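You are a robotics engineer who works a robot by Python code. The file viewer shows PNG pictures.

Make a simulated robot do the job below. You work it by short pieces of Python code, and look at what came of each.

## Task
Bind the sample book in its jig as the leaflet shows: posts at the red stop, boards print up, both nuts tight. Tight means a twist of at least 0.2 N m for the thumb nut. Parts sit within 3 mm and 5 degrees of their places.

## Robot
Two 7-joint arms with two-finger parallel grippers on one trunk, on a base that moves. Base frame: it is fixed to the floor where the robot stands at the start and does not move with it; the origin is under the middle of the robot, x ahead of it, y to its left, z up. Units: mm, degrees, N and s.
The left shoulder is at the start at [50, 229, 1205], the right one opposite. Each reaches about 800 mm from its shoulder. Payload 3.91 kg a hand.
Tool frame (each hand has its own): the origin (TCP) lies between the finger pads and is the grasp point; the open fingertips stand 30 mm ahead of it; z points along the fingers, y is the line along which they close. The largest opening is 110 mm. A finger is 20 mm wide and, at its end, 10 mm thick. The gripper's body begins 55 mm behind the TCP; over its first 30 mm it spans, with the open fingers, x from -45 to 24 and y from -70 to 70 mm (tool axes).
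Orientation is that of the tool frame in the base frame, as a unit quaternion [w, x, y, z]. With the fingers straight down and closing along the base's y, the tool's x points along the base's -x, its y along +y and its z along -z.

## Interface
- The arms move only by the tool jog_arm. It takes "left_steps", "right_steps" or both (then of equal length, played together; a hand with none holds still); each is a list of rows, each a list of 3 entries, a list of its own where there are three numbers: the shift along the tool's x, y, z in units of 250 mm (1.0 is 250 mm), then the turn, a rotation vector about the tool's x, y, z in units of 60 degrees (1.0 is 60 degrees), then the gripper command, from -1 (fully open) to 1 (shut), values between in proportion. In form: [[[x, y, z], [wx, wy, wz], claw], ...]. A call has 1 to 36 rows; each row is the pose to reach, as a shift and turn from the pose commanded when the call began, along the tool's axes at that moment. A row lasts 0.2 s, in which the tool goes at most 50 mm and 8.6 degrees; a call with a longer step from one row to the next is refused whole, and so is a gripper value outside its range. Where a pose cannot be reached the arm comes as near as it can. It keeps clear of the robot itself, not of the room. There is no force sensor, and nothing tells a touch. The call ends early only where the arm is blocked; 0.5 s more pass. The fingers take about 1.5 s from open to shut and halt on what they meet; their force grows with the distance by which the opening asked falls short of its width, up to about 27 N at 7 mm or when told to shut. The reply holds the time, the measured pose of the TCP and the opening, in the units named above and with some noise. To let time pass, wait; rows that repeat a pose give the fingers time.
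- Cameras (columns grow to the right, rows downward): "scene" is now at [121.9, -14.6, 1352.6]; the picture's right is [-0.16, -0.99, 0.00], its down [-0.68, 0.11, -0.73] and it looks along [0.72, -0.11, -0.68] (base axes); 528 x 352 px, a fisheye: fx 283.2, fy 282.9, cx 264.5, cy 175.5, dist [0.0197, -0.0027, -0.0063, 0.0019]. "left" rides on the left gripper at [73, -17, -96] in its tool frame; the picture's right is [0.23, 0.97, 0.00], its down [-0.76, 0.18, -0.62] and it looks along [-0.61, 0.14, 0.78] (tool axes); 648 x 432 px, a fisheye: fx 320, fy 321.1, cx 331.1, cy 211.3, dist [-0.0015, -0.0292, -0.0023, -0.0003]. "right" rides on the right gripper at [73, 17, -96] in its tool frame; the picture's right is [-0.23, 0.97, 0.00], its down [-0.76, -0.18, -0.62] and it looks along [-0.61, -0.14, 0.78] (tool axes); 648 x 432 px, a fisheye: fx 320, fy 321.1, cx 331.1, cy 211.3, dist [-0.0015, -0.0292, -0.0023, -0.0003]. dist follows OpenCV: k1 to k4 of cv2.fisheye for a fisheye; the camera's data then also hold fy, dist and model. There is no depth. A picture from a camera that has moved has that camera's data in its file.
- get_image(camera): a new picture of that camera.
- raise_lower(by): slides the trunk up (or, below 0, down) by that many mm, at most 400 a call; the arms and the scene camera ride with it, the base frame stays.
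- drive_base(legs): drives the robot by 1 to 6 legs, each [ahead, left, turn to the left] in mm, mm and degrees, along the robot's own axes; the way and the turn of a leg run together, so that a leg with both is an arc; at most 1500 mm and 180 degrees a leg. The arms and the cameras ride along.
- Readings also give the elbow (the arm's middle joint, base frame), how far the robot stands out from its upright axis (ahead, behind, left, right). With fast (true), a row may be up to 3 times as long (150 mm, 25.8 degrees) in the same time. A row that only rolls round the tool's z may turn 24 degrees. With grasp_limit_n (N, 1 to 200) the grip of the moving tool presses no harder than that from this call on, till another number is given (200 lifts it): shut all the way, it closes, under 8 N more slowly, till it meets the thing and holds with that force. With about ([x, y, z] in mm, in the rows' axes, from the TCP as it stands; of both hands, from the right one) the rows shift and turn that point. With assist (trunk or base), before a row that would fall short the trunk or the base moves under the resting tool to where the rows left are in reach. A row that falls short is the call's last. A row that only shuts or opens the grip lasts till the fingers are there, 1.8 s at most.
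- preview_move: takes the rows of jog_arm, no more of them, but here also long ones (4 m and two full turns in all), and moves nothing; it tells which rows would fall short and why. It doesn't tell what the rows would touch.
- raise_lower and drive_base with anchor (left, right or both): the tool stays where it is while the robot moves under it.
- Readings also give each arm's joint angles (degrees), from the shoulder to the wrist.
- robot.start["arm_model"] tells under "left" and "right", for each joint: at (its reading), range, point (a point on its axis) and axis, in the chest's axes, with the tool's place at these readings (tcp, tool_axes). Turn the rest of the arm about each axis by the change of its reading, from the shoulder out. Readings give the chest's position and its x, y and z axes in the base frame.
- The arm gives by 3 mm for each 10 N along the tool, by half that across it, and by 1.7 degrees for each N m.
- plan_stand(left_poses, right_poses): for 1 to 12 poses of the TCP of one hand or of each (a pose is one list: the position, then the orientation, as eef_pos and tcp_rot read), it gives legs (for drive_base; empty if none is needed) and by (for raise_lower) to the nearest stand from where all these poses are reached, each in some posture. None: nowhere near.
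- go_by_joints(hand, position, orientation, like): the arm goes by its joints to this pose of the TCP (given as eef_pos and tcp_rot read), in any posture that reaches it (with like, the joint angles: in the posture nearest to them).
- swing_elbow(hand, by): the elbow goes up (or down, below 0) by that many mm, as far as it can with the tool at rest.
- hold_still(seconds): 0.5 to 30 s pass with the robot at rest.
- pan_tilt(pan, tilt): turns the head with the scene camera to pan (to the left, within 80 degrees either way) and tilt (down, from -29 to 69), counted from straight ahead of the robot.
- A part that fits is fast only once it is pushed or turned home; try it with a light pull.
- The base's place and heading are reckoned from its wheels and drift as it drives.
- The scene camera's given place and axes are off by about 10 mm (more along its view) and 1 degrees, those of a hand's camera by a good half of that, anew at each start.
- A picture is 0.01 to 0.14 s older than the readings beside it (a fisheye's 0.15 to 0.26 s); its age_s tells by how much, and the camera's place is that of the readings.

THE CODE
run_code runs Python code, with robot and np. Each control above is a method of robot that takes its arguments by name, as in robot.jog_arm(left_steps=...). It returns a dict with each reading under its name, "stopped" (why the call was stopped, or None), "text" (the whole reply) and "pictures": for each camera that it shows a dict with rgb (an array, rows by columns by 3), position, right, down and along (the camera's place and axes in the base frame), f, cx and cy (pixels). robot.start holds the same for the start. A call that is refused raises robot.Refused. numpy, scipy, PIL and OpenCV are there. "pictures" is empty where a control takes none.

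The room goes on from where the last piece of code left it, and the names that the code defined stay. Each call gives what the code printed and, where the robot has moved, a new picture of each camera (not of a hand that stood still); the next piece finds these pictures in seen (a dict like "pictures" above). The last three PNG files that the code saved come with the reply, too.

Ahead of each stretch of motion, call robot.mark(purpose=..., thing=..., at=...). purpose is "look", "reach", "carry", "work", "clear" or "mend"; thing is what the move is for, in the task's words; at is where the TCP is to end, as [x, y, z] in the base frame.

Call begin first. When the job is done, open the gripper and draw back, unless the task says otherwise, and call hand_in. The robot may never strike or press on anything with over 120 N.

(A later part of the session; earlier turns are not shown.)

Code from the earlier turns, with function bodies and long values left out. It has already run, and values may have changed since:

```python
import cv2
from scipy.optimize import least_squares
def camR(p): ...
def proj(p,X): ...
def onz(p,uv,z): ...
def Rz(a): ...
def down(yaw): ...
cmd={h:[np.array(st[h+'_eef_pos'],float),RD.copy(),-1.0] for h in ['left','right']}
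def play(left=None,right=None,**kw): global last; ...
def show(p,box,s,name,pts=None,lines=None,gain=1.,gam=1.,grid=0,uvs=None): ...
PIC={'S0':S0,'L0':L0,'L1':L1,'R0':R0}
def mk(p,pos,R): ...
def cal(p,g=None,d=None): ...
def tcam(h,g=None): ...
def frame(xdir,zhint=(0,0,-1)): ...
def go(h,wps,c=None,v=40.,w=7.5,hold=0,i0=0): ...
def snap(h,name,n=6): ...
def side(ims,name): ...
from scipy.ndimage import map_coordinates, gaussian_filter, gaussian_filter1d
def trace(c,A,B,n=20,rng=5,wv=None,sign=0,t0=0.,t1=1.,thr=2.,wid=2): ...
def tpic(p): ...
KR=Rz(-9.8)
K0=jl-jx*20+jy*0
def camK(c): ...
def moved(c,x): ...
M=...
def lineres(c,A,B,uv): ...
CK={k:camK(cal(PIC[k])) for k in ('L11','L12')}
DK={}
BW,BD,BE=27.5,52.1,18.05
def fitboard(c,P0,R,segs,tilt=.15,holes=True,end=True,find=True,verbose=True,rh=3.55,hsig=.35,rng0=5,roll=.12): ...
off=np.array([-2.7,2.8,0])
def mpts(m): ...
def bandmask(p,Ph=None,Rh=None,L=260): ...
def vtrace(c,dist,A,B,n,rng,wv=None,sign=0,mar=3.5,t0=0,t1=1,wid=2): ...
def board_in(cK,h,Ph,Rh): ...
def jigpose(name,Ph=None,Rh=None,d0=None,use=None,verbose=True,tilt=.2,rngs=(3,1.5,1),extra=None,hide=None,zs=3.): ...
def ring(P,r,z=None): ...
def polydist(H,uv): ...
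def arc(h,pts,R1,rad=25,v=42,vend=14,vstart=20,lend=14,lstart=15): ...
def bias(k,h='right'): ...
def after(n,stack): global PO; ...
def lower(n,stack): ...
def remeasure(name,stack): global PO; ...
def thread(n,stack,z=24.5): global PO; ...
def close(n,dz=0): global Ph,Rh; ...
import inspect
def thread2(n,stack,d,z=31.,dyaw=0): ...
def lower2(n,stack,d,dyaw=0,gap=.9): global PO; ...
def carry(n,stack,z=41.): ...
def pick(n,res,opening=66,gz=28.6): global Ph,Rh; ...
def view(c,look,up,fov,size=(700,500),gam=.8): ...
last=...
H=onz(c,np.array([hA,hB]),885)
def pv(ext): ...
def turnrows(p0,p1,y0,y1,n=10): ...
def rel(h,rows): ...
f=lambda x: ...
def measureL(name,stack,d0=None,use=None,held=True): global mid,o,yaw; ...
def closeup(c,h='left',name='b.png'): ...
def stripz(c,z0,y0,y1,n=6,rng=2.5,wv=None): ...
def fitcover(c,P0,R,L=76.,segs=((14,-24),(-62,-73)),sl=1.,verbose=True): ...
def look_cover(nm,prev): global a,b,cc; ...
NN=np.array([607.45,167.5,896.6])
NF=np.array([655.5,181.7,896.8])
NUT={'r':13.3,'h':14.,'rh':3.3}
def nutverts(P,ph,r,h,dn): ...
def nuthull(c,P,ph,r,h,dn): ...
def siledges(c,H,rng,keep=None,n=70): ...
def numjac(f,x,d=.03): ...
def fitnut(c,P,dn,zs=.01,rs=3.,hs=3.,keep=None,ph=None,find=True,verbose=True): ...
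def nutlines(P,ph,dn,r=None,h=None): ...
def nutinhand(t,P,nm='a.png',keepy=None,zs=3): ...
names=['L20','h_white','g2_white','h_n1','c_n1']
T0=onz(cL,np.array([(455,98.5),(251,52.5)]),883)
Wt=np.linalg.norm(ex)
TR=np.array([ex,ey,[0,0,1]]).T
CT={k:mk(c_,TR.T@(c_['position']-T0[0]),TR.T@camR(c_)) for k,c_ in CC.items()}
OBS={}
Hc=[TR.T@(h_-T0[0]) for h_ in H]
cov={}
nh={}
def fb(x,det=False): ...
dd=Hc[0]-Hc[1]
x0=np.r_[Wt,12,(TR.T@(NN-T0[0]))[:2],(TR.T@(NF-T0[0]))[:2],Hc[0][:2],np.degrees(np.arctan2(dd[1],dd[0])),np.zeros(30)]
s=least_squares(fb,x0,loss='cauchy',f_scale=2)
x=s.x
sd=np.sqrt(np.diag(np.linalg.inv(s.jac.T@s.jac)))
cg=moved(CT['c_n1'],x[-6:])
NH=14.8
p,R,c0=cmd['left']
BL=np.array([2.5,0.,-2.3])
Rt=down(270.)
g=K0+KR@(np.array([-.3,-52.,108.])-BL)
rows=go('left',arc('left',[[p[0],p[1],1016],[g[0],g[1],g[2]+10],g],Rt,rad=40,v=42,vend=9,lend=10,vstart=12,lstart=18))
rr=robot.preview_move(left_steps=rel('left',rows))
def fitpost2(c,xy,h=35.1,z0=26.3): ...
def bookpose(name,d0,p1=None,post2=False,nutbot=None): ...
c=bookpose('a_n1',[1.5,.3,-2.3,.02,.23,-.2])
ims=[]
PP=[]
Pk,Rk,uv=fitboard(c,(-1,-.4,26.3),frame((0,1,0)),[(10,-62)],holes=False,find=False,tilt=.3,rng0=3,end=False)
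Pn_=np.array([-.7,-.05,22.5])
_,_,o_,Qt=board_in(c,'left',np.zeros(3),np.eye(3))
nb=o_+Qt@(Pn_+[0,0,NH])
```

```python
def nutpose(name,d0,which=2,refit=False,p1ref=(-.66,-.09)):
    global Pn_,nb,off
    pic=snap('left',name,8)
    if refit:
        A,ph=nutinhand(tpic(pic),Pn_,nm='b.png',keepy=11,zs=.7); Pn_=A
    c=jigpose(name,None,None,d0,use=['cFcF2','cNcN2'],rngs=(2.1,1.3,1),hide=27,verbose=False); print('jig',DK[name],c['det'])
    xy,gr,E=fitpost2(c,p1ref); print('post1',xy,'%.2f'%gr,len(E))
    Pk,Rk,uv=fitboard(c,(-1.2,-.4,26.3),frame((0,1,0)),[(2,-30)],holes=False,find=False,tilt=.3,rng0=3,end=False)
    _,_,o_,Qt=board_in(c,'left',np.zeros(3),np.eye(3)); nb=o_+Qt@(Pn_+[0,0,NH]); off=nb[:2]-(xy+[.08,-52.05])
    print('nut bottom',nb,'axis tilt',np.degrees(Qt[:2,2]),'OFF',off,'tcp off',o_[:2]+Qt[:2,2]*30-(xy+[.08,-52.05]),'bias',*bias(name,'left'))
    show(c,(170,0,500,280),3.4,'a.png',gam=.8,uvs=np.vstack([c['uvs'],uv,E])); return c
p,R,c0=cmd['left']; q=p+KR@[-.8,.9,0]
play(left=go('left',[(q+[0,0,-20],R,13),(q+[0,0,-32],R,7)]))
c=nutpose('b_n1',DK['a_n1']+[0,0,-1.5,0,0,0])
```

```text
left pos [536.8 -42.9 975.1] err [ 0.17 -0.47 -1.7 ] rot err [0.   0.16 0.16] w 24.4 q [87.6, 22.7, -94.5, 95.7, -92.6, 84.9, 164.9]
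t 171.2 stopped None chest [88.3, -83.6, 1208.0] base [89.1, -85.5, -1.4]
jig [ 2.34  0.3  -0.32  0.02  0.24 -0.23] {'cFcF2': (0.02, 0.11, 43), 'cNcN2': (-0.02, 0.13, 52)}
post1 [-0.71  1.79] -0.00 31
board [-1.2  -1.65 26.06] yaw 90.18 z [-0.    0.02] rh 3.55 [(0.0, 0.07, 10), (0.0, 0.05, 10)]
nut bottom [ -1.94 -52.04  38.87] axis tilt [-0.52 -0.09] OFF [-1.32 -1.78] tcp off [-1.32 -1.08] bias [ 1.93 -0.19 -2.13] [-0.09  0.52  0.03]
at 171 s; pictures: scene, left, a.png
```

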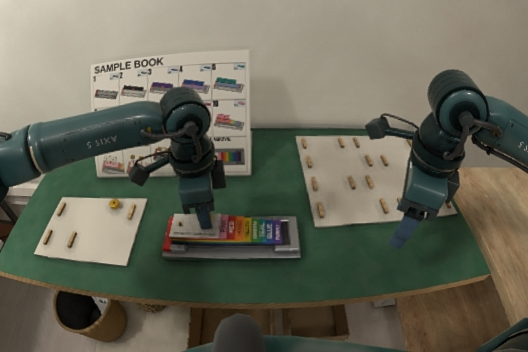

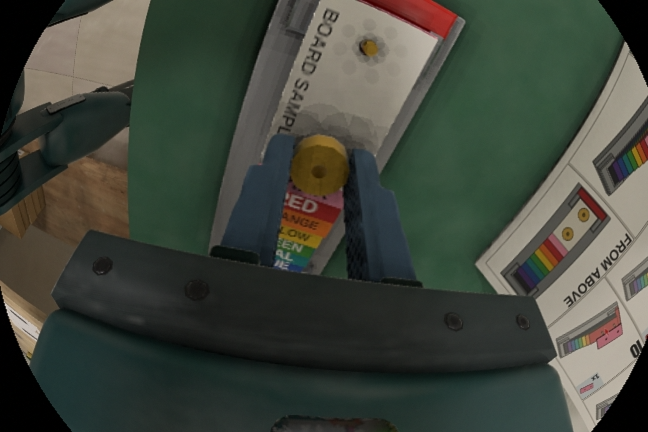

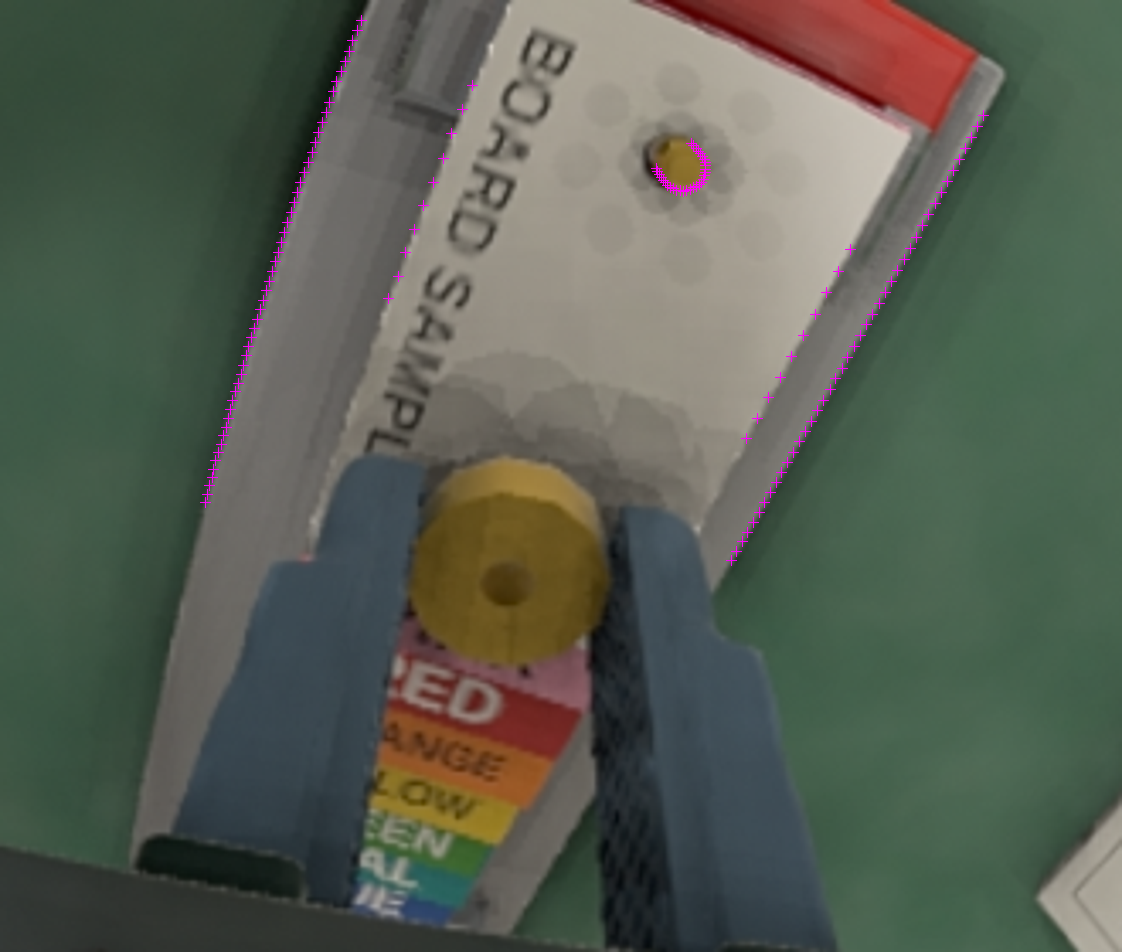

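```python
p,R,c0=cmd['left']; q=p+KR@[1.0,1.5,0]+[0,0,-1.8]
play(left=[(p+(q-p)*f,R,c0) for f in (.7,1,1.003,1.006)])
c=nutpose('b2_n1',DK['b_n1']-[0,1.8,0,0,0,0])
```

```text
left pos [538.2 -43.1 973.6] err [ 0.32 -1.98 -1.39] rot err [0.   0.16 0.16] w 24.4 q [87.5, 22.9, -94.5, 95.5, -92.7, 84.8, 164.6]
t 172.1 stopped None chest [88.3, -83.6, 1208.0] base [89.1, -85.5, -1.4]
jig [ 2.05 -1.5  -1.36  0.02  0.24 -0.17] {'cFcF2': (0.01, 0.11, 43), 'cNcN2': (-0.02, 0.14, 51)}
post1 [-0.76 -1.72] 0.01 30
board [-1.12 -1.18 25.96] yaw 90.08 z [ 0.   -0.01] rh 3.55 [(-0.0, 0.05, 10), (-0.0, 0.05, 10)]
nut bottom [ -0.74 -53.72  36.32] axis tilt [-0.5 -0. ] OFF [-0.06  0.05] tcp off [-0.07  0.75] bias [ 2.11 -3.43 -2.87] [-0.    0.5   0.05]
at 172 s; pictures: scene, a.png
```

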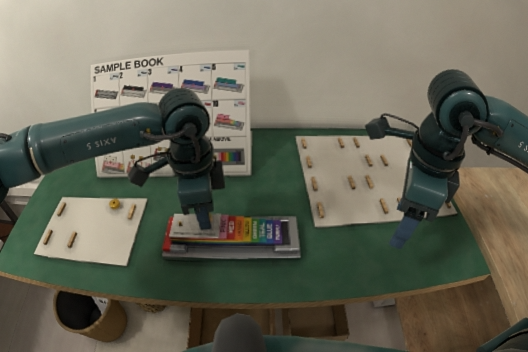

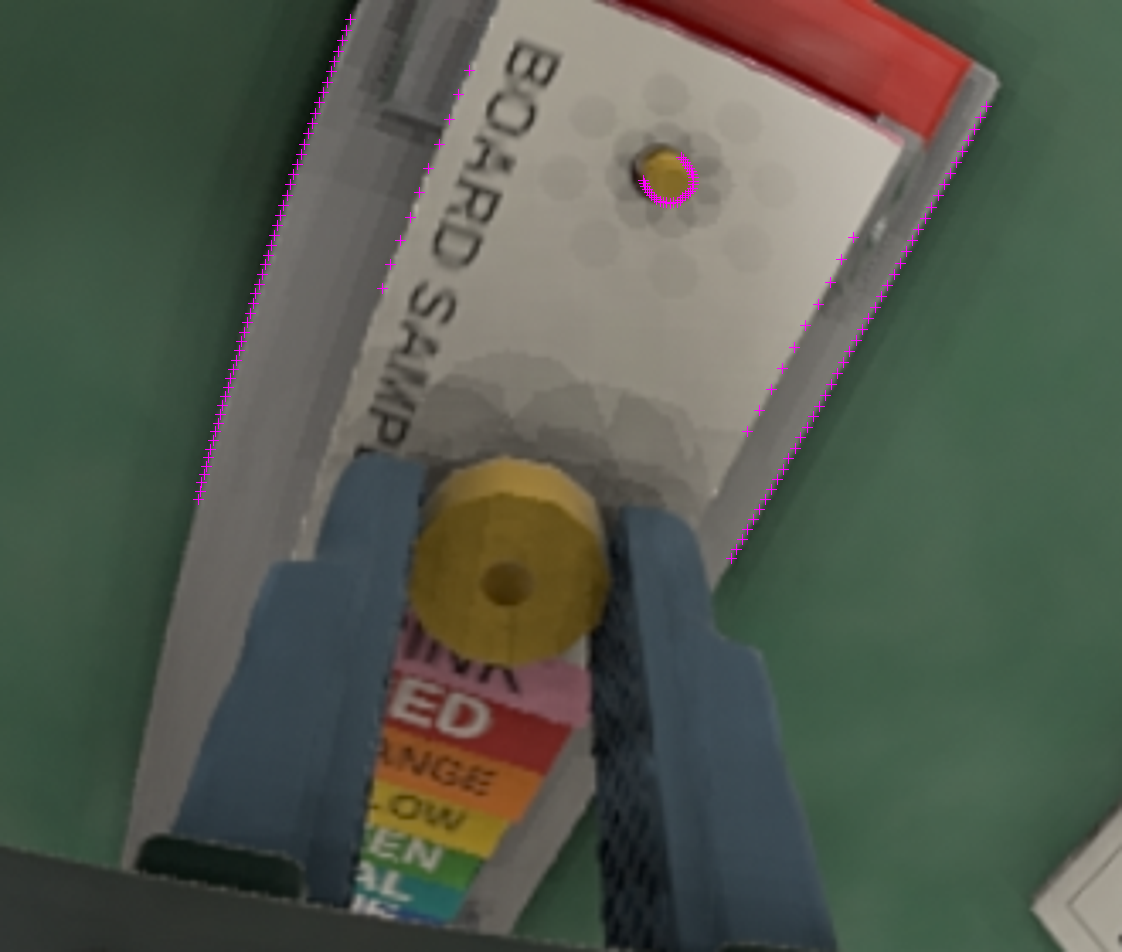

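```python
p,R,c0=cmd['left']
play(left=[(p+[0,0,z],R,c0) for z in (-1.2,-2.6,-3.8,-4.4,-4.41,-4.42)])
c=nutpose('t_n1',DK['b2_n1']+[0,1.6,0,0,0,0],refit=True)
```

```text
left pos [538.2 -42.3 970.9] err [ 0.32 -1.18  0.33] rot err [0.   0.16 0.16] w 24.4 q [87.1, 23.0, -94.7, 95.5, -93.0, 84.5, 164.4]
t 173.4 stopped None chest [88.1, -83.6, 1208.0] base [89.1, -85.5, -1.4]
nut [-0.74 -0.03 22.44] vertex at 15.2 r 12.92 h 10.04 rh 3.26 res 0.09 n 46
jig [ 2.47  0.1  -1.96  0.03  0.24 -0.25] {'cFcF2': (0.02, 0.1, 42), 'cNcN2': (-0.02, 0.14, 52)}
post1 [-0.66 -0.44] 0.04 31
board [-1.1  -1.13 25.93] yaw 90.06 z [ 0.   -0.01] rh 3.55 [(-0.0, 0.04, 10), (0.0, 0.05, 10)]
nut bottom [ -0.51 -51.41  33.06] axis tilt [-0.48 -0.05] OFF [0.07 1.08] tcp off [0.03 1.82] bias [ 2.29 -1.06 -1.76] [-0.05  0.48  0.05]
at 173 s; pictures: scene, left, b.png, a.png
```

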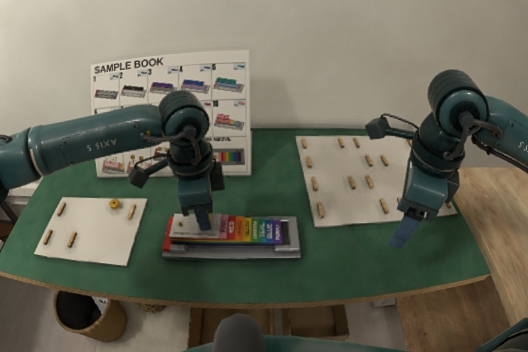

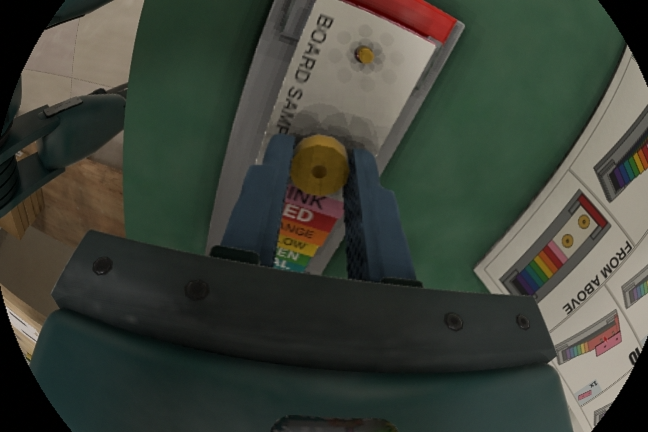

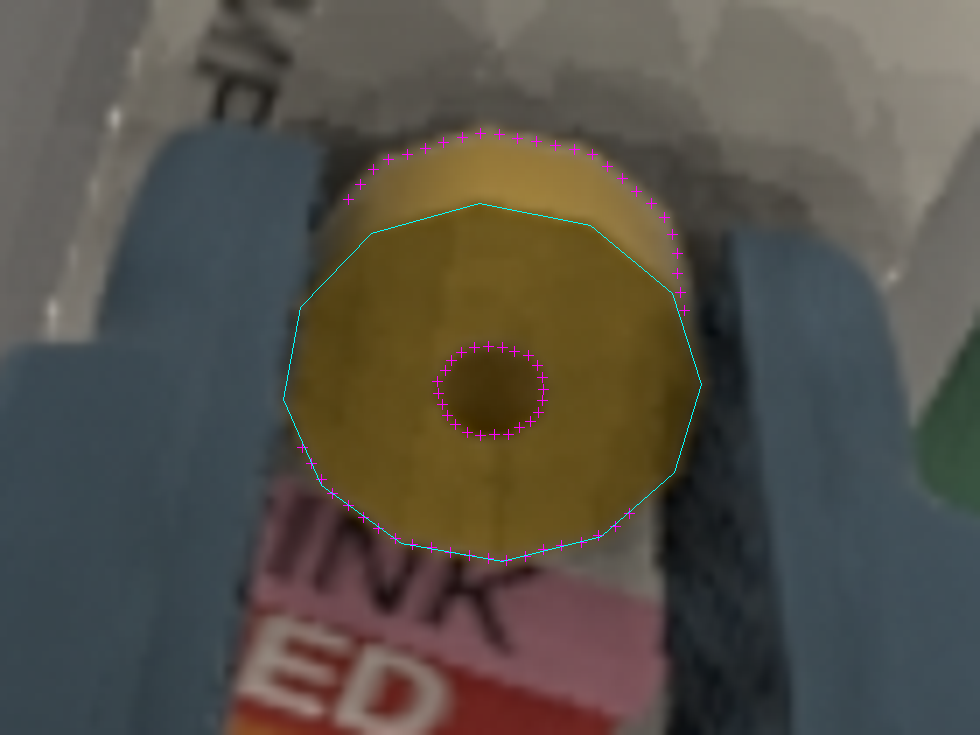

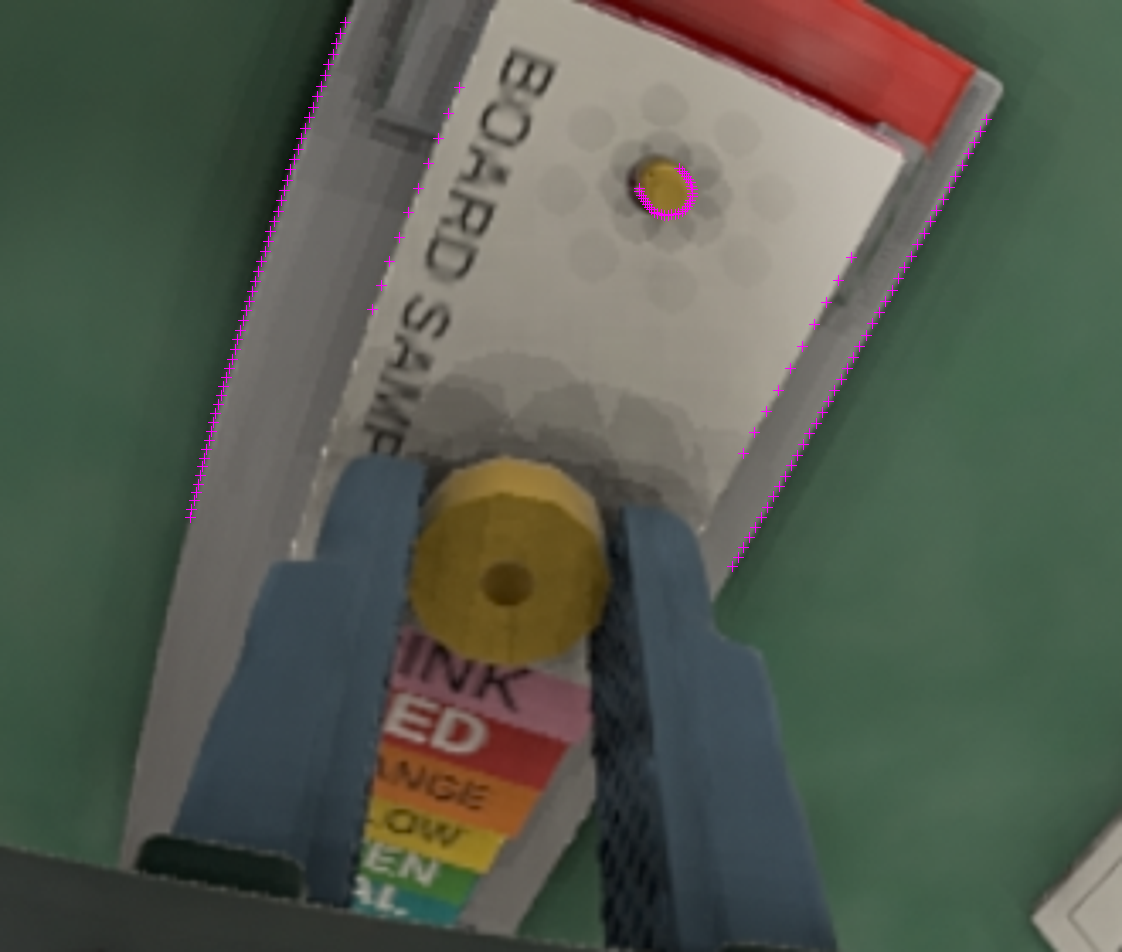

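```python
def screwrows(ang,dz,step=22.,ctr=None,dxy=(0,0),c=None,ramp=True):
    """turn clockwise (seen from above) by ang about the nut's axis, sinking by dz"""
    p,R,c0=cmd['left']; ctr=np.array([Pn_[0],Pn_[1],0.]) if ctr is None else np.array(ctr,float); c0=c0 if c is None else c
    n=max(1,int(np.ceil(abs(ang)/step-.1))); w=np.array([.55]+[1]*(n-1)+[.55]) if ramp and n>1 else np.ones(n); f=np.cumsum(w)/w.sum()
    ax=p+R@ctr; rows=[]
    for s in list(f)+[1.00001]:
        Q=Rz(-ang*s)@R; rows.append((ax+KR@np.array([dxy[0]*s,dxy[1]*s,-dz*s])-Q@ctr,Q,c0))
    return rows
robot.mark(purpose='work',thing='thumb nut on the right post',at=(cmd['left'][0]+[0,0,-7]).tolist())
play(left=screwrows(120,1.0,step=16))
pic=snap('left','s1_n1',8); A,ph=nutinhand(tpic(pic),Pn_,nm='b.png',keepy=11,zs=1)
c=camK(cal(pic)); c=moved(c,DK['t_n1']); P_=mpts(M)
show(c,None,2,'a.png',gam=.8,lines=[[P_['cF'],P_['cF2']],[P_['cN'],P_['cN2']],[(-28.6,18,26),(26.4,18,26),(26.4,-76.4,26),(-28.6,-76.4,26),(-28.6,18,26)]])
```

```text
left pos [539.  -42.8 969.6] err [ 0.52 -0.55  0.03] rot err [-0.05  0.25 -0.02] w 24.4 q [87.7, 22.7, -95.9, 95.1, -92.4, 83.5, 44.2]
t 175.6 stopped None chest [88.4, -83.5, 1208.0] base [89.1, -85.5, -1.4]
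nut [-0.54 -0.05 22.17] vertex at 15.1 r 12.92 h 9.90 rh 3.29 res 0.09 n 46
at 176 s; pictures: scene, left, b.png, a.png
```

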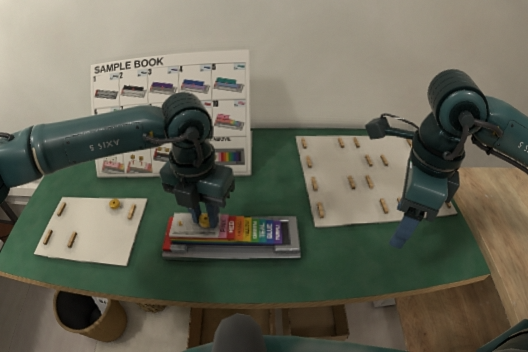

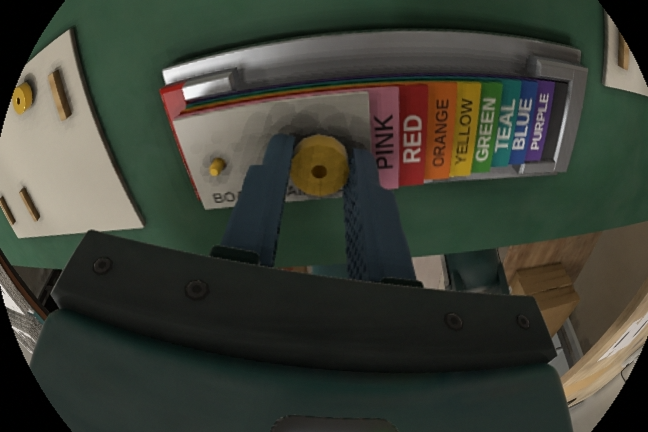

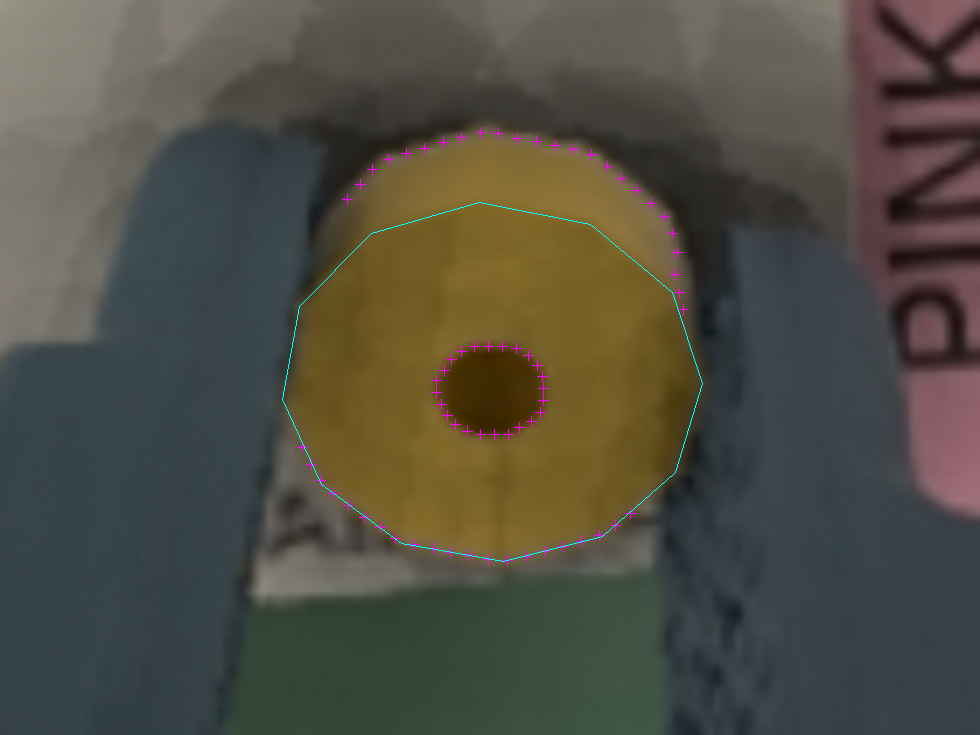

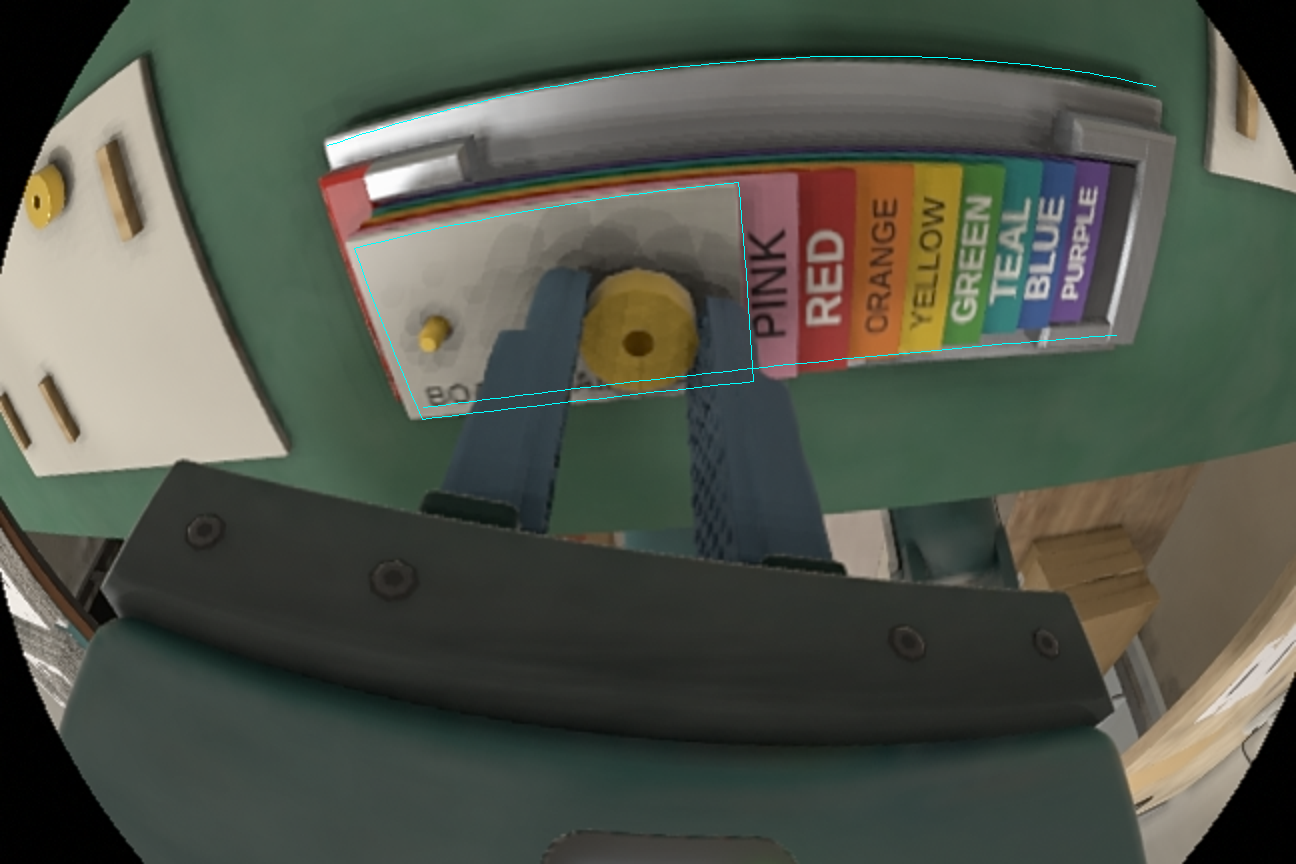

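```python
CV=dict(x=-1.12,y1=17.6,y0=-76.7,z=26.0)
def coverpose(name,d0=None,nuts=(),verbose=True,img='a.png',p1=True):
    pic=PIC[name]; c0=camK(cal(pic)); CK[name]=c0; x=np.array([2.3,0,-2,0,0,0.] if d0 is None else d0,float); x00=x.copy()
    m=bandmask(pic); t=tcam('left')
    cv2.fillConvexPoly(m,nuthull(t,Pn_,15,13.5,12,1).round().astype(np.int32),1)
    for N_ in nuts: cv2.fillConvexPoly(m,nuthull(moved(c0,x),np.array(N_,float),0,15,14,-1).round().astype(np.int32),1)
    dist=cv2.distanceTransform(1-m,cv2.DIST_L2,5); P_=mpts(M)
    for g in (7,3,2):
        c=moved(c0,x); cp=c['position']; xa,xb=CV['x']-27.5,CV['x']+27.5; zt=lambda out:CV['z']-(3 if out else 0)
        L_=[((xa,16,zt(cp[0]<xa)),(xa,-75,zt(cp[0]<xa)),30,(0,1,0)),((xb,16,zt(cp[0]>xb)),(xb,-75,zt(cp[0]>xb)),30,(0,1,0)),
            ((xa+2,CV['y1'],zt(cp[1]>CV['y1'])),(xb-2,CV['y1'],zt(cp[1]>CV['y1'])),18,(0,1,0)),((xa+2,CV['y0'],zt(cp[1]<CV['y0'])),(xb-2,CV['y0'],zt(cp[1]<CV['y0'])),18,(0,1,0))]
        for k,sg in (('cF',1),('cN',-1)):
            if sg*cp[0]<47 and (sg*cp[0]>-25): L_.append((P_[k]+[0,-6,0],P_[k]+[0,-170,0],30,(1,0,0)))
        E=[]
        for A_,B_,n,wv in L_:
            A_=np.array(A_,float); B_=np.array(B_,float); e=vtrace(c,dist,A_,B_,n,g,wv,mar=2)
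            if len(e)>1: E.append((A_,B_,e))
        def f(x,det=False):
            c=moved(c0,x); o=[lineres(c,A_,B_,e) for A_,B_,e in E]
            if det: return [(round(float(np.median(r_)),2),round(float(r_.std()),2),len(r_)) for r_ in o]
            o=[r_/.4/max(1,len(r_)/8)**.5 for r_ in o]
            for _ in range(4): o.append(x[3:5]/.35/2)
            o.append([x[5]/4]); o.append((x[:3]-x00[:3])/6); return np.concatenate(o)
        s=least_squares(f,x,loss='cauchy',f_scale=1.5); x=s.x
    DK[name]=x; c=moved(c0,x); _,_,o_,Qt=board_in(c,'left',np.zeros(3),np.eye(3)); top=o_+Qt@Pn_
    if verbose: print(name,x,'+-',np.sqrt(np.diag(np.linalg.inv(s.jac.T@s.jac)))[:3],f(x,True)); print('   nut top',top,'bottom z %.2f'%(top[2]-NH),'tcp',o_,'tilt',np.degrees(Qt[:2,2]),'yaw lag %.2f'%bias(name,'left')[1][2])
    if img: show(c,(120,0,540,280),3,img,gam=.8,uvs=np.vstack([e for _,_,e in E]))
    return c,top
for k in ('b2_n1','t_n1'): coverpose(k,img=None)
Pn_=np.array([-.6,-.05,22.25]); c,top=coverpose('s1_n1')
```

```text
b2_n1 [ 2.24  0.63 -1.49 -0.12  0.28 -0.32] +- [0.29 0.64 0.29] [(0.07, 0.25, 26), (0.04, 0.16, 19), (-0.05, 0.91, 11), (0.01, 0.13, 18), (-0.01, 0.11, 24)]
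   nut top [ -0.66 -51.97  51.2 ] bottom z 36.40 tcp [ -0.55 -51.18  73.64] tilt [-0.54 -0.14] yaw lag -0.11
t_n1 [ 2.7  -0.04 -1.96 -0.1   0.32 -0.33] +- [0.28 0.61 0.28] [(-0.02, 0.19, 25), (0.06, 0.11, 19), (0.12, 1.03, 9), (-0.04, 0.06, 18), (-0.04, 0.14, 24)]
   nut top [ -0.42 -51.85  47.99] bottom z 33.19 tcp [ -0.3  -51.04  70.43] tilt [-0.56 -0.18] yaw lag -0.04
s1_n1 [-1.68 -0.74 -4.4   0.34 -0.6   1.08] +- [1.02 1.06 0.65] [(1.25, 0.26, 5), (-0.15, 0.21, 27), (0.09, 0.11, 18), (-0.07, 0.19, 9)]
   nut top [ -2.54 -52.22  43.79] bottom z 28.99 tcp [ -2.12 -52.56  66.04] tilt [0.34 0.25] yaw lag 1.17
at 176 s; pictures: a.png
```

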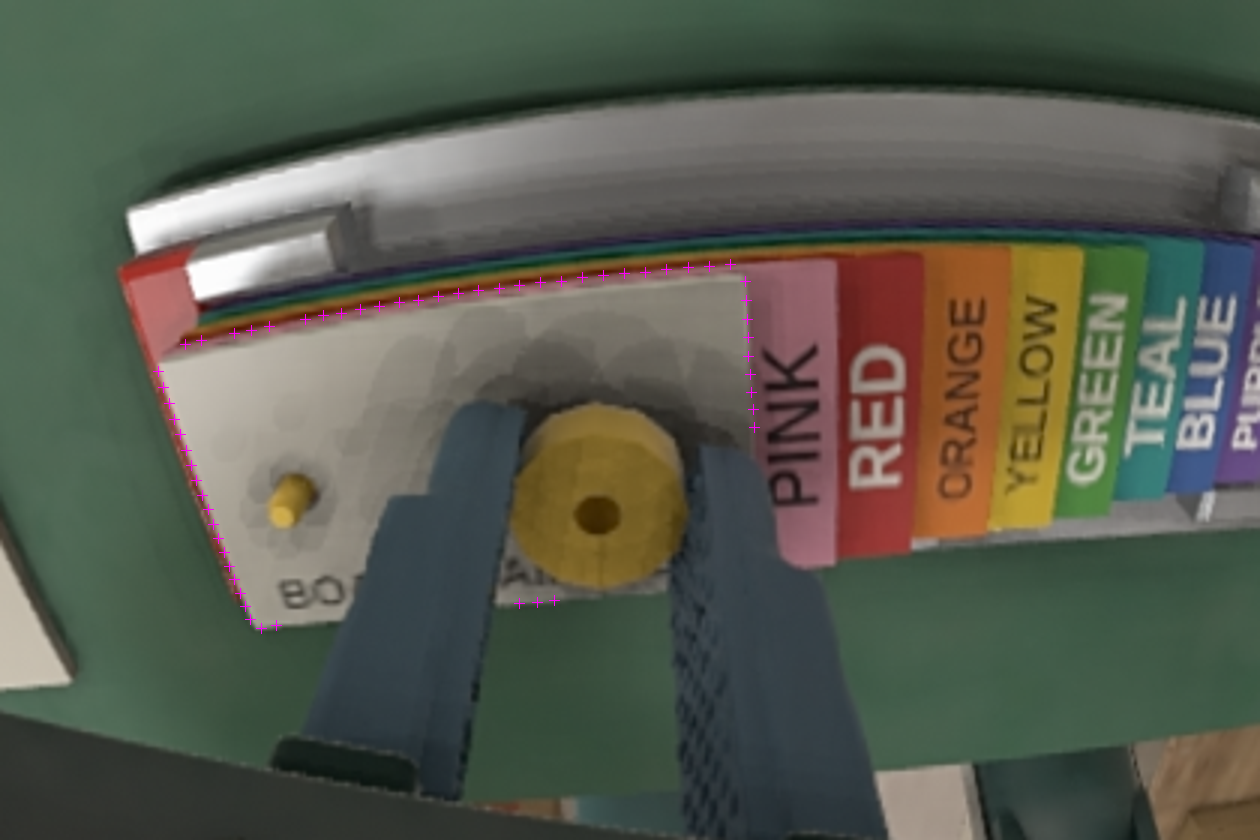

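```python
def ftrace(c,dist,A_,B_,n,rng,ctr):
    im=c['rgbf']; out=[]
    for s_ in np.linspace(0,1,n):
        X=A_+(B_-A_)*s_; u=proj(c,X)
        if not(12<u[0]<636 and 10<u[1]<420) or dist[int(round(u[1])),int(round(u[0]))]<3+rng*.7: continue
        tg=proj(c,X+(B_-A_)*.01)-u; tg/=np.linalg.norm(tg); nr=np.array([-tg[1],tg[0]])
        if nr@(u-proj(c,ctr))<0: nr=-nr
        s=np.arange(-rng-2,rng+4,.25); g=u+s[:,None,None]*nr+np.arange(-2,2.1)[None,:,None]*tg
        pr=np.stack([map_coordinates(im[...,k],[g[...,1],g[...,0]],order=1).mean(1) for k in range(3)],1)
        ch=(pr[:,0]-pr[:,1])/(pr[:,0]+pr[:,1]); i=np.nonzero(ch-ch[:6].mean()>.085)[0]
        if len(i) and i[0]>4: out.append(u+s[i[0]]*nr)
    return np.array(out).reshape(-1,2)
src=inspect.getsource(coverpose).replace("e=vtrace(c,dist,A_,B_,n,g,wv,mar=2)","e=ftrace(c,dist,A_,B_,n,g,np.array([-1,-30,26.])) if abs(A_[2]-CV['z']+3)<.01 else vtrace(c,dist,A_,B_,n,g,wv,mar=2)")
exec(src)
for k in ('b2_n1','t_n1'): coverpose(k,img=None)
c,top=coverpose('s1_n1')
```

```text
b2_n1 [ 2.24  0.63 -1.49 -0.12  0.28 -0.32] +- [0.29 0.64 0.29] [(0.07, 0.25, 26), (0.04, 0.16, 19), (-0.05, 0.91, 11), (0.01, 0.13, 18), (-0.01, 0.11, 24)]
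   nut top [ -0.71 -51.83  51.39] bottom z 36.59 tcp [ -0.55 -51.18  73.64] tilt [-0.54 -0.14] yaw lag -0.11
t_n1 [ 2.7  -0.04 -1.96 -0.1   0.32 -0.33] +- [0.28 0.61 0.28] [(-0.02, 0.19, 25), (0.06, 0.11, 19), (0.12, 1.03, 9), (-0.04, 0.06, 18), (-0.04, 0.14, 24)]
   nut top [ -0.46 -51.71  48.18] bottom z 33.38 tcp [ -0.3  -51.04  70.43] tilt [-0.56 -0.18] yaw lag -0.04
s1_n1 [ 1.3   0.05 -4.69  0.12  0.03  1.32] +- [0.53 0.78 0.52] [(0.02, 0.19, 6), (-0.01, 0.12, 30), (-0.01, 0.07, 18), (-0.01, 0.24, 9)]
   nut top [ -0.89 -52.19  44.22] bottom z 29.42 tcp [ -0.23 -52.44  66.47] tilt [-0.29  0.03] yaw lag 1.42
at 176 s; pictures: a.png
```

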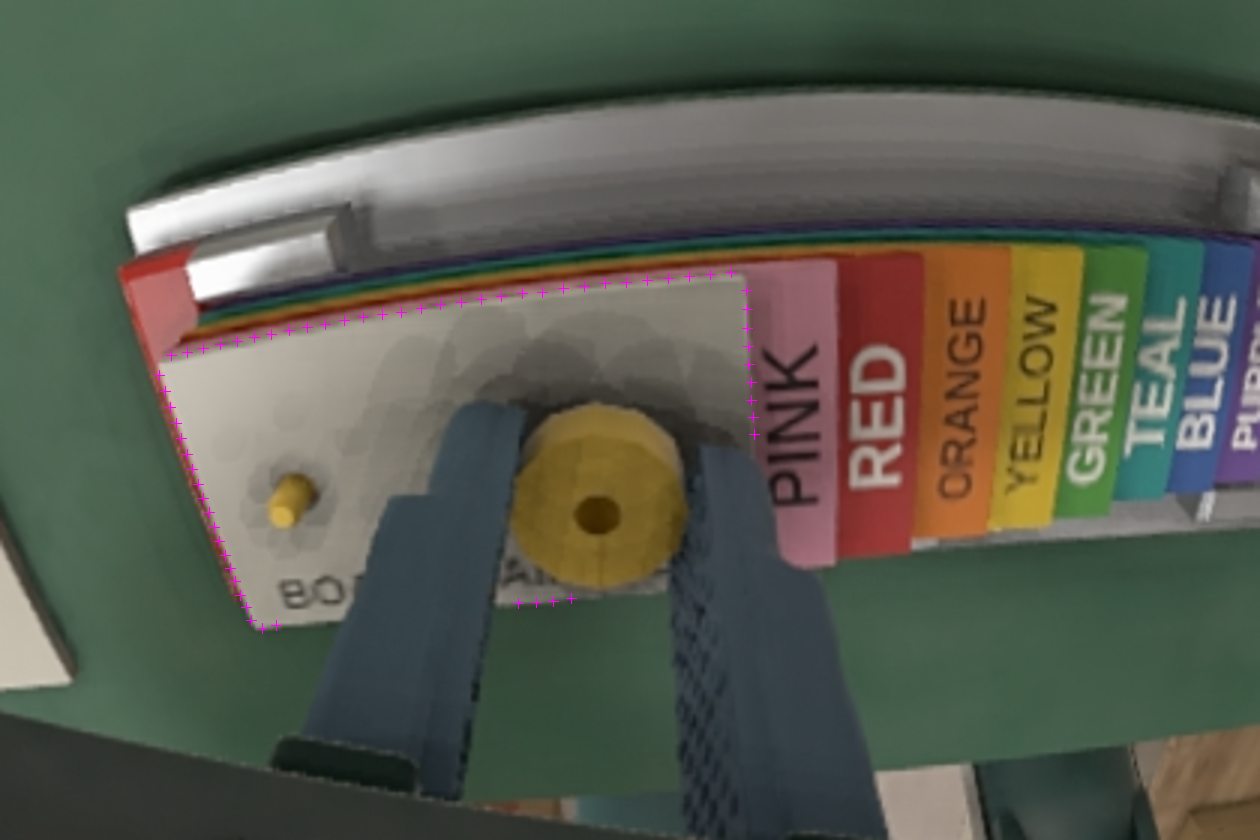

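```python
ps=snap('scene','S19',10)
side([show(PIC[k],(155,200,235,265),8,None,gam=.8) for k in ('S18','S19')],'a.png')
def shift(k0,k1,box):
    a=PIC[k0]['rgbf'].astype(np.float32); b=PIC[k1]['rgbf'].astype(np.float32); x0,y0,x1,y1=box
    Y,X=np.mgrid[y0:y1,x0:x1]; ga=np.stack([gaussian_filter(a[...,k],.7) for k in range(3)],-1); gb=np.stack([gaussian_filter(b[...,k],.7) for k in range(3)],-1)
    f=lambda v:np.concatenate([(map_coordinates(gb[...,k],[Y+v[1],X+v[0]],order=3)*v[2]-ga[y0:y1,x0:x1,k]).ravel() for k in range(3)])
    return least_squares(f,[0,0,1],diff_step=None,jac=lambda v:numjac(f,v,.02),loss='cauchy',f_scale=6).x
for lab,box in (('cover left',(168,222,184,242)),('stack side',(175,234,215,245)),('red-orange',(228,216,248,242)),('purple',(268,218,286,244)),('jig near',(160,250,300,262)),('jig right',(290,214,304,260)),('tray',(100,255,135,270))):
    print(lab,shift('S18','S19',box))
cs=cal(ps); X=K0+KR@[0,-52,26]; print('px per mm up',proj(cs,X+[0,0,1])-proj(cs,X))
c0=camK(cal(PIC['s1_n1'])); show(c0,(140,10,610,220),3,'b.png',gam=.8,grid=20)
```

```text
cover left [-0.17 -0.27  1.06]
stack side [-1.67 -0.36  1.15]
red-orange [ 0.01 -0.19  1.07]
purple [0.01 0.07 0.96]
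jig near [ 0.01 -0.03  0.98]
jig right [ 0.01 -0.01  0.99]
tray [-0.01 -0.    1.  ]
px per mm up [-0.08 -0.32]
at 176 s; pictures: a.png, b.png
```

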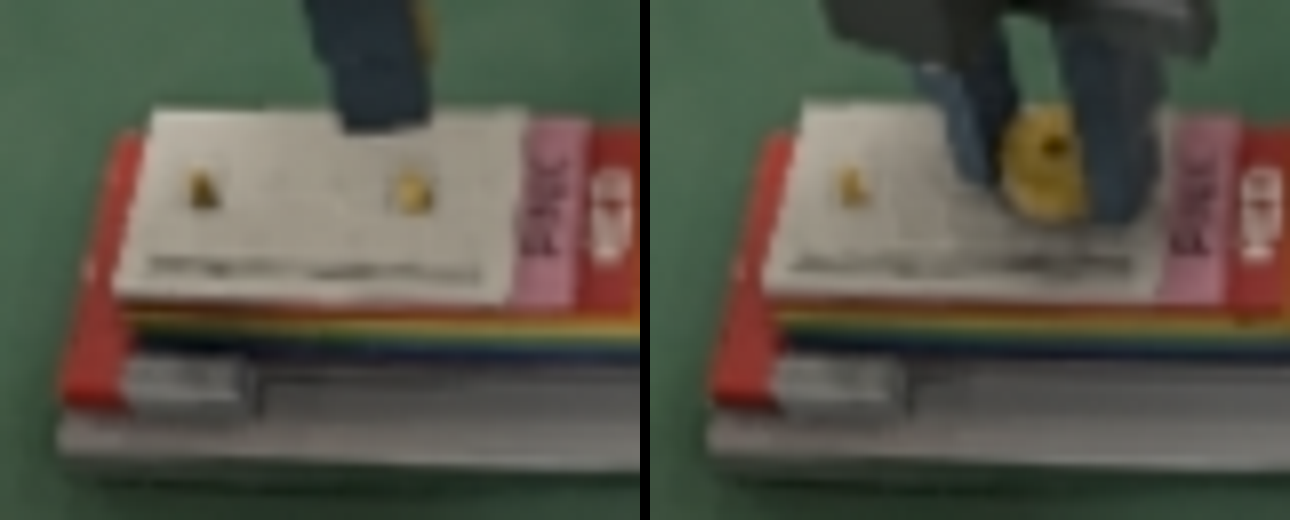

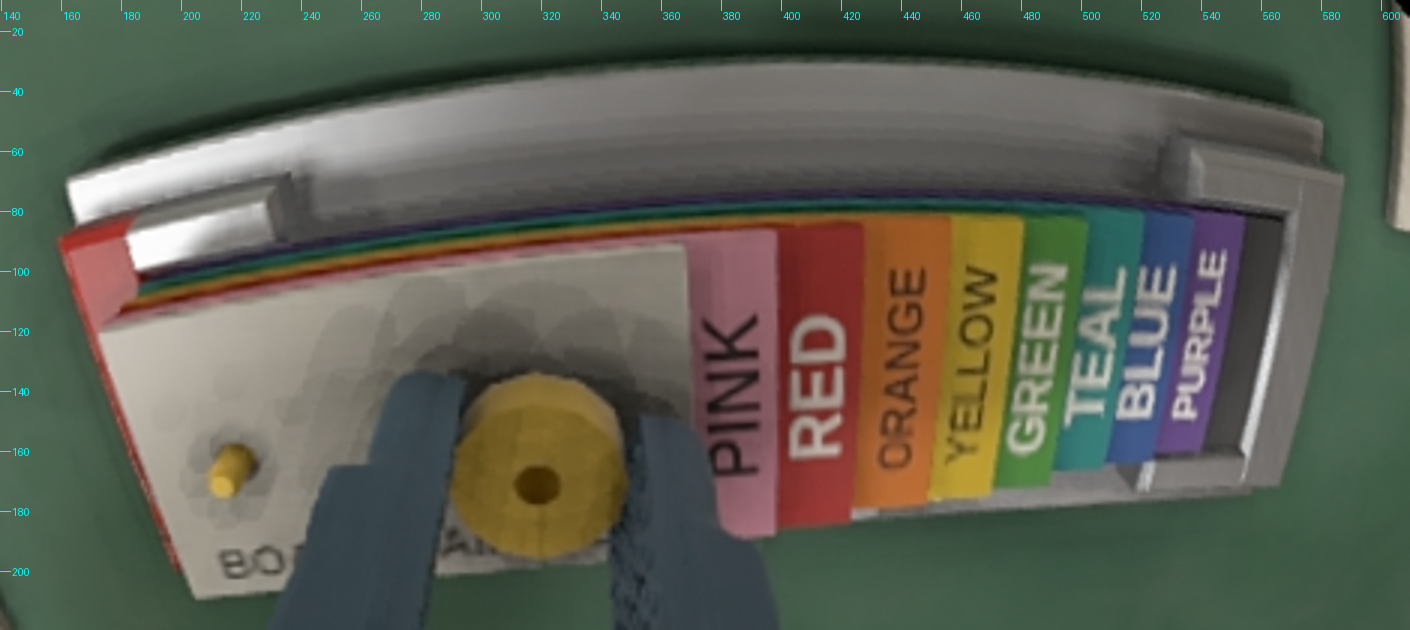

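```python
c=moved(CK['s1_n1'],DK['s1_n1'])
xy,gr,E=fitpost2(c,(-.66,-.1)); print('post1 in cover frame',xy,gr,len(E))
# jig only
pic=PIC['s1_n1']; c0=CK['s1_n1']; P_=mpts(M); x=DK['s1_n1'].copy()
m=bandmask(pic); dist=cv2.distanceTransform(1-m,cv2.DIST_L2,5)
for g in (5,2.5,1.5):
    cj=moved(c0,x); L_=[(P_['cF']+[0,-4,0],P_['cF']+[0,-255,0],50,(1,0,0),-0),(P_['cN']+[0,-172,0],P_['cN']+[0,-255,0],20,(1,0,0),0),(P_['cF']+[-1.5,0,0],P_['cF']+[-5,0,0],4,(1,0,0),0),(P_['cF2']+[-1.5,0,0],P_['cF2']+[-5,0,0],4,(1,0,0),0)]
    EE=[(A_,B_,trace(cj,A_,B_,n,g,wv,wid=1)) for A_,B_,n,wv,_ in L_]; EE=[e for e in EE if len(e[2])]
    def f(x,det=False):
        cj=moved(c0,x); o=[lineres(cj,A_,B_,e) for A_,B_,e in EE]
        if det: return [(round(float(np.median(r_)),2),round(float(r_.std()),2),len(r_)) for r_ in o]
        return np.concatenate([r_/.4/max(1,len(r_)/8)**.5 for r_ in o]+[x[3:5]/.5,x[:3]/8])
    s=least_squares(f,x,loss='cauchy',f_scale=1.5); x=s.x
print('jig-only',x,np.sqrt(np.diag(np.linalg.inv(s.jac.T@s.jac))),f(x,True)); cj=moved(c0,x)
_,_,o_,Qt=board_in(cj,'left',np.zeros(3),np.eye(3)); print('nut top',o_+Qt@Pn_)
u=proj(c,np.array([*xy,32])); side([show(cj,(140,10,610,220),2,None,gam=.8,uvs=np.vstack([e[2] for e in EE])),show(c,(u[0]-14,u[1]-14,u[0]+14,u[1]+14),15,None,gam=.7,uvs=E,lines=[ring(np.array([*xy,35.1]),2.05),ring(np.array([-1.12,-.45,26]),3.7)])],'a.png')
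```

```text
post1 in cover frame [-0.02 -0.64] -0.3206568951827849 36
jig-only [ 2.35 -0.3  -4.56  0.42  0.24  0.97] [0.75 2.06 0.45 0.43 0.23 0.11] [(0.05, 0.45, 50), (0.02, 0.19, 20), (0.06, 0.13, 4), (-0.05, 0.15, 4)]
nut top [ -0.21 -51.5   44.69]
at 176 s; pictures: a.png
```

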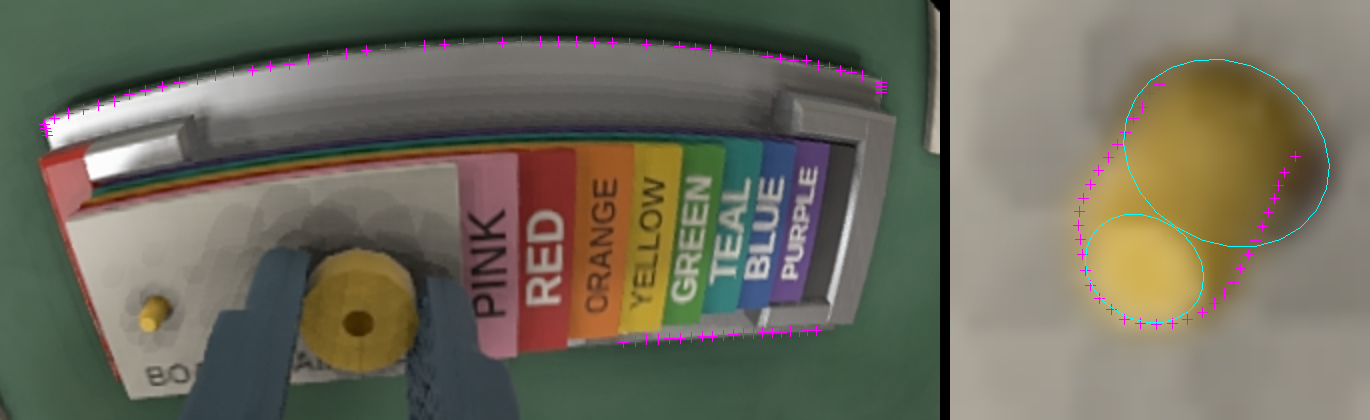

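```python
def turn(name,ang,dz,step=20,prev=None,nuts=(),**kw):
    global Pn_,phn
    play(left=screwrows(ang,dz,step=step),**kw)
    pic=snap('left',name,8); A,phn=nutinhand(tpic(pic),Pn_,nm='b.png',keepy=11,zs=1); Pn_=A
    c,top=coverpose(name,d0=np.r_[DK[prev][:3],0,0,1.] if prev else None,nuts=nuts)
    ps=snap('scene','S_'+name,6)
    print('scene shift: jig near',shift('S18','S_'+name,(160,250,300,262))[:2],'jig right',shift('S18','S_'+name,(290,214,304,260))[:2],'purple',shift('S18','S_'+name,(268,218,286,244))[:2])
    return c,top
c,top=turn('s2_n1',70,1.6,step=18,prev='s1_n1')
```

```text
left pos [538.7 -44.1 967.3] err [ 0.87 -1.61 -0.67] rot err [0.09 0.07 0.19] w 24.4 q [88.1, 22.4, -97.4, 94.9, -92.3, 82.1, -25.7]
t 177.1 stopped None chest [87.7, -83.3, 1211.1] base [89.1, -85.5, -1.4]
nut [-0.39 -0.06 21.94] vertex at 15.0 r 12.92 h 9.85 rh 3.28 res 0.09 n 45
s2_n1 [-0.45 -1.91 -1.9   0.21 -0.6   0.39] +- [0.39 0.29 0.27] [(0.05, 0.12, 5), (-0.22, 0.47, 7), (0.04, 0.12, 12), (-0.04, 0.28, 18), (0.07, 0.19, 17), (-0.05, 0.11, 20)]
   nut top [ -0.94 -53.56  45.1 ] bottom z 30.30 tcp [ -1.22 -54.03  67.03] tilt [0.58 0.19] yaw lag 0.47
scene shift: jig near [0.04 1.14] jig right [-0.24  1.12] purple [-0.18  1.23]
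at 177 s; pictures: scene, left, b.png, a.png
```

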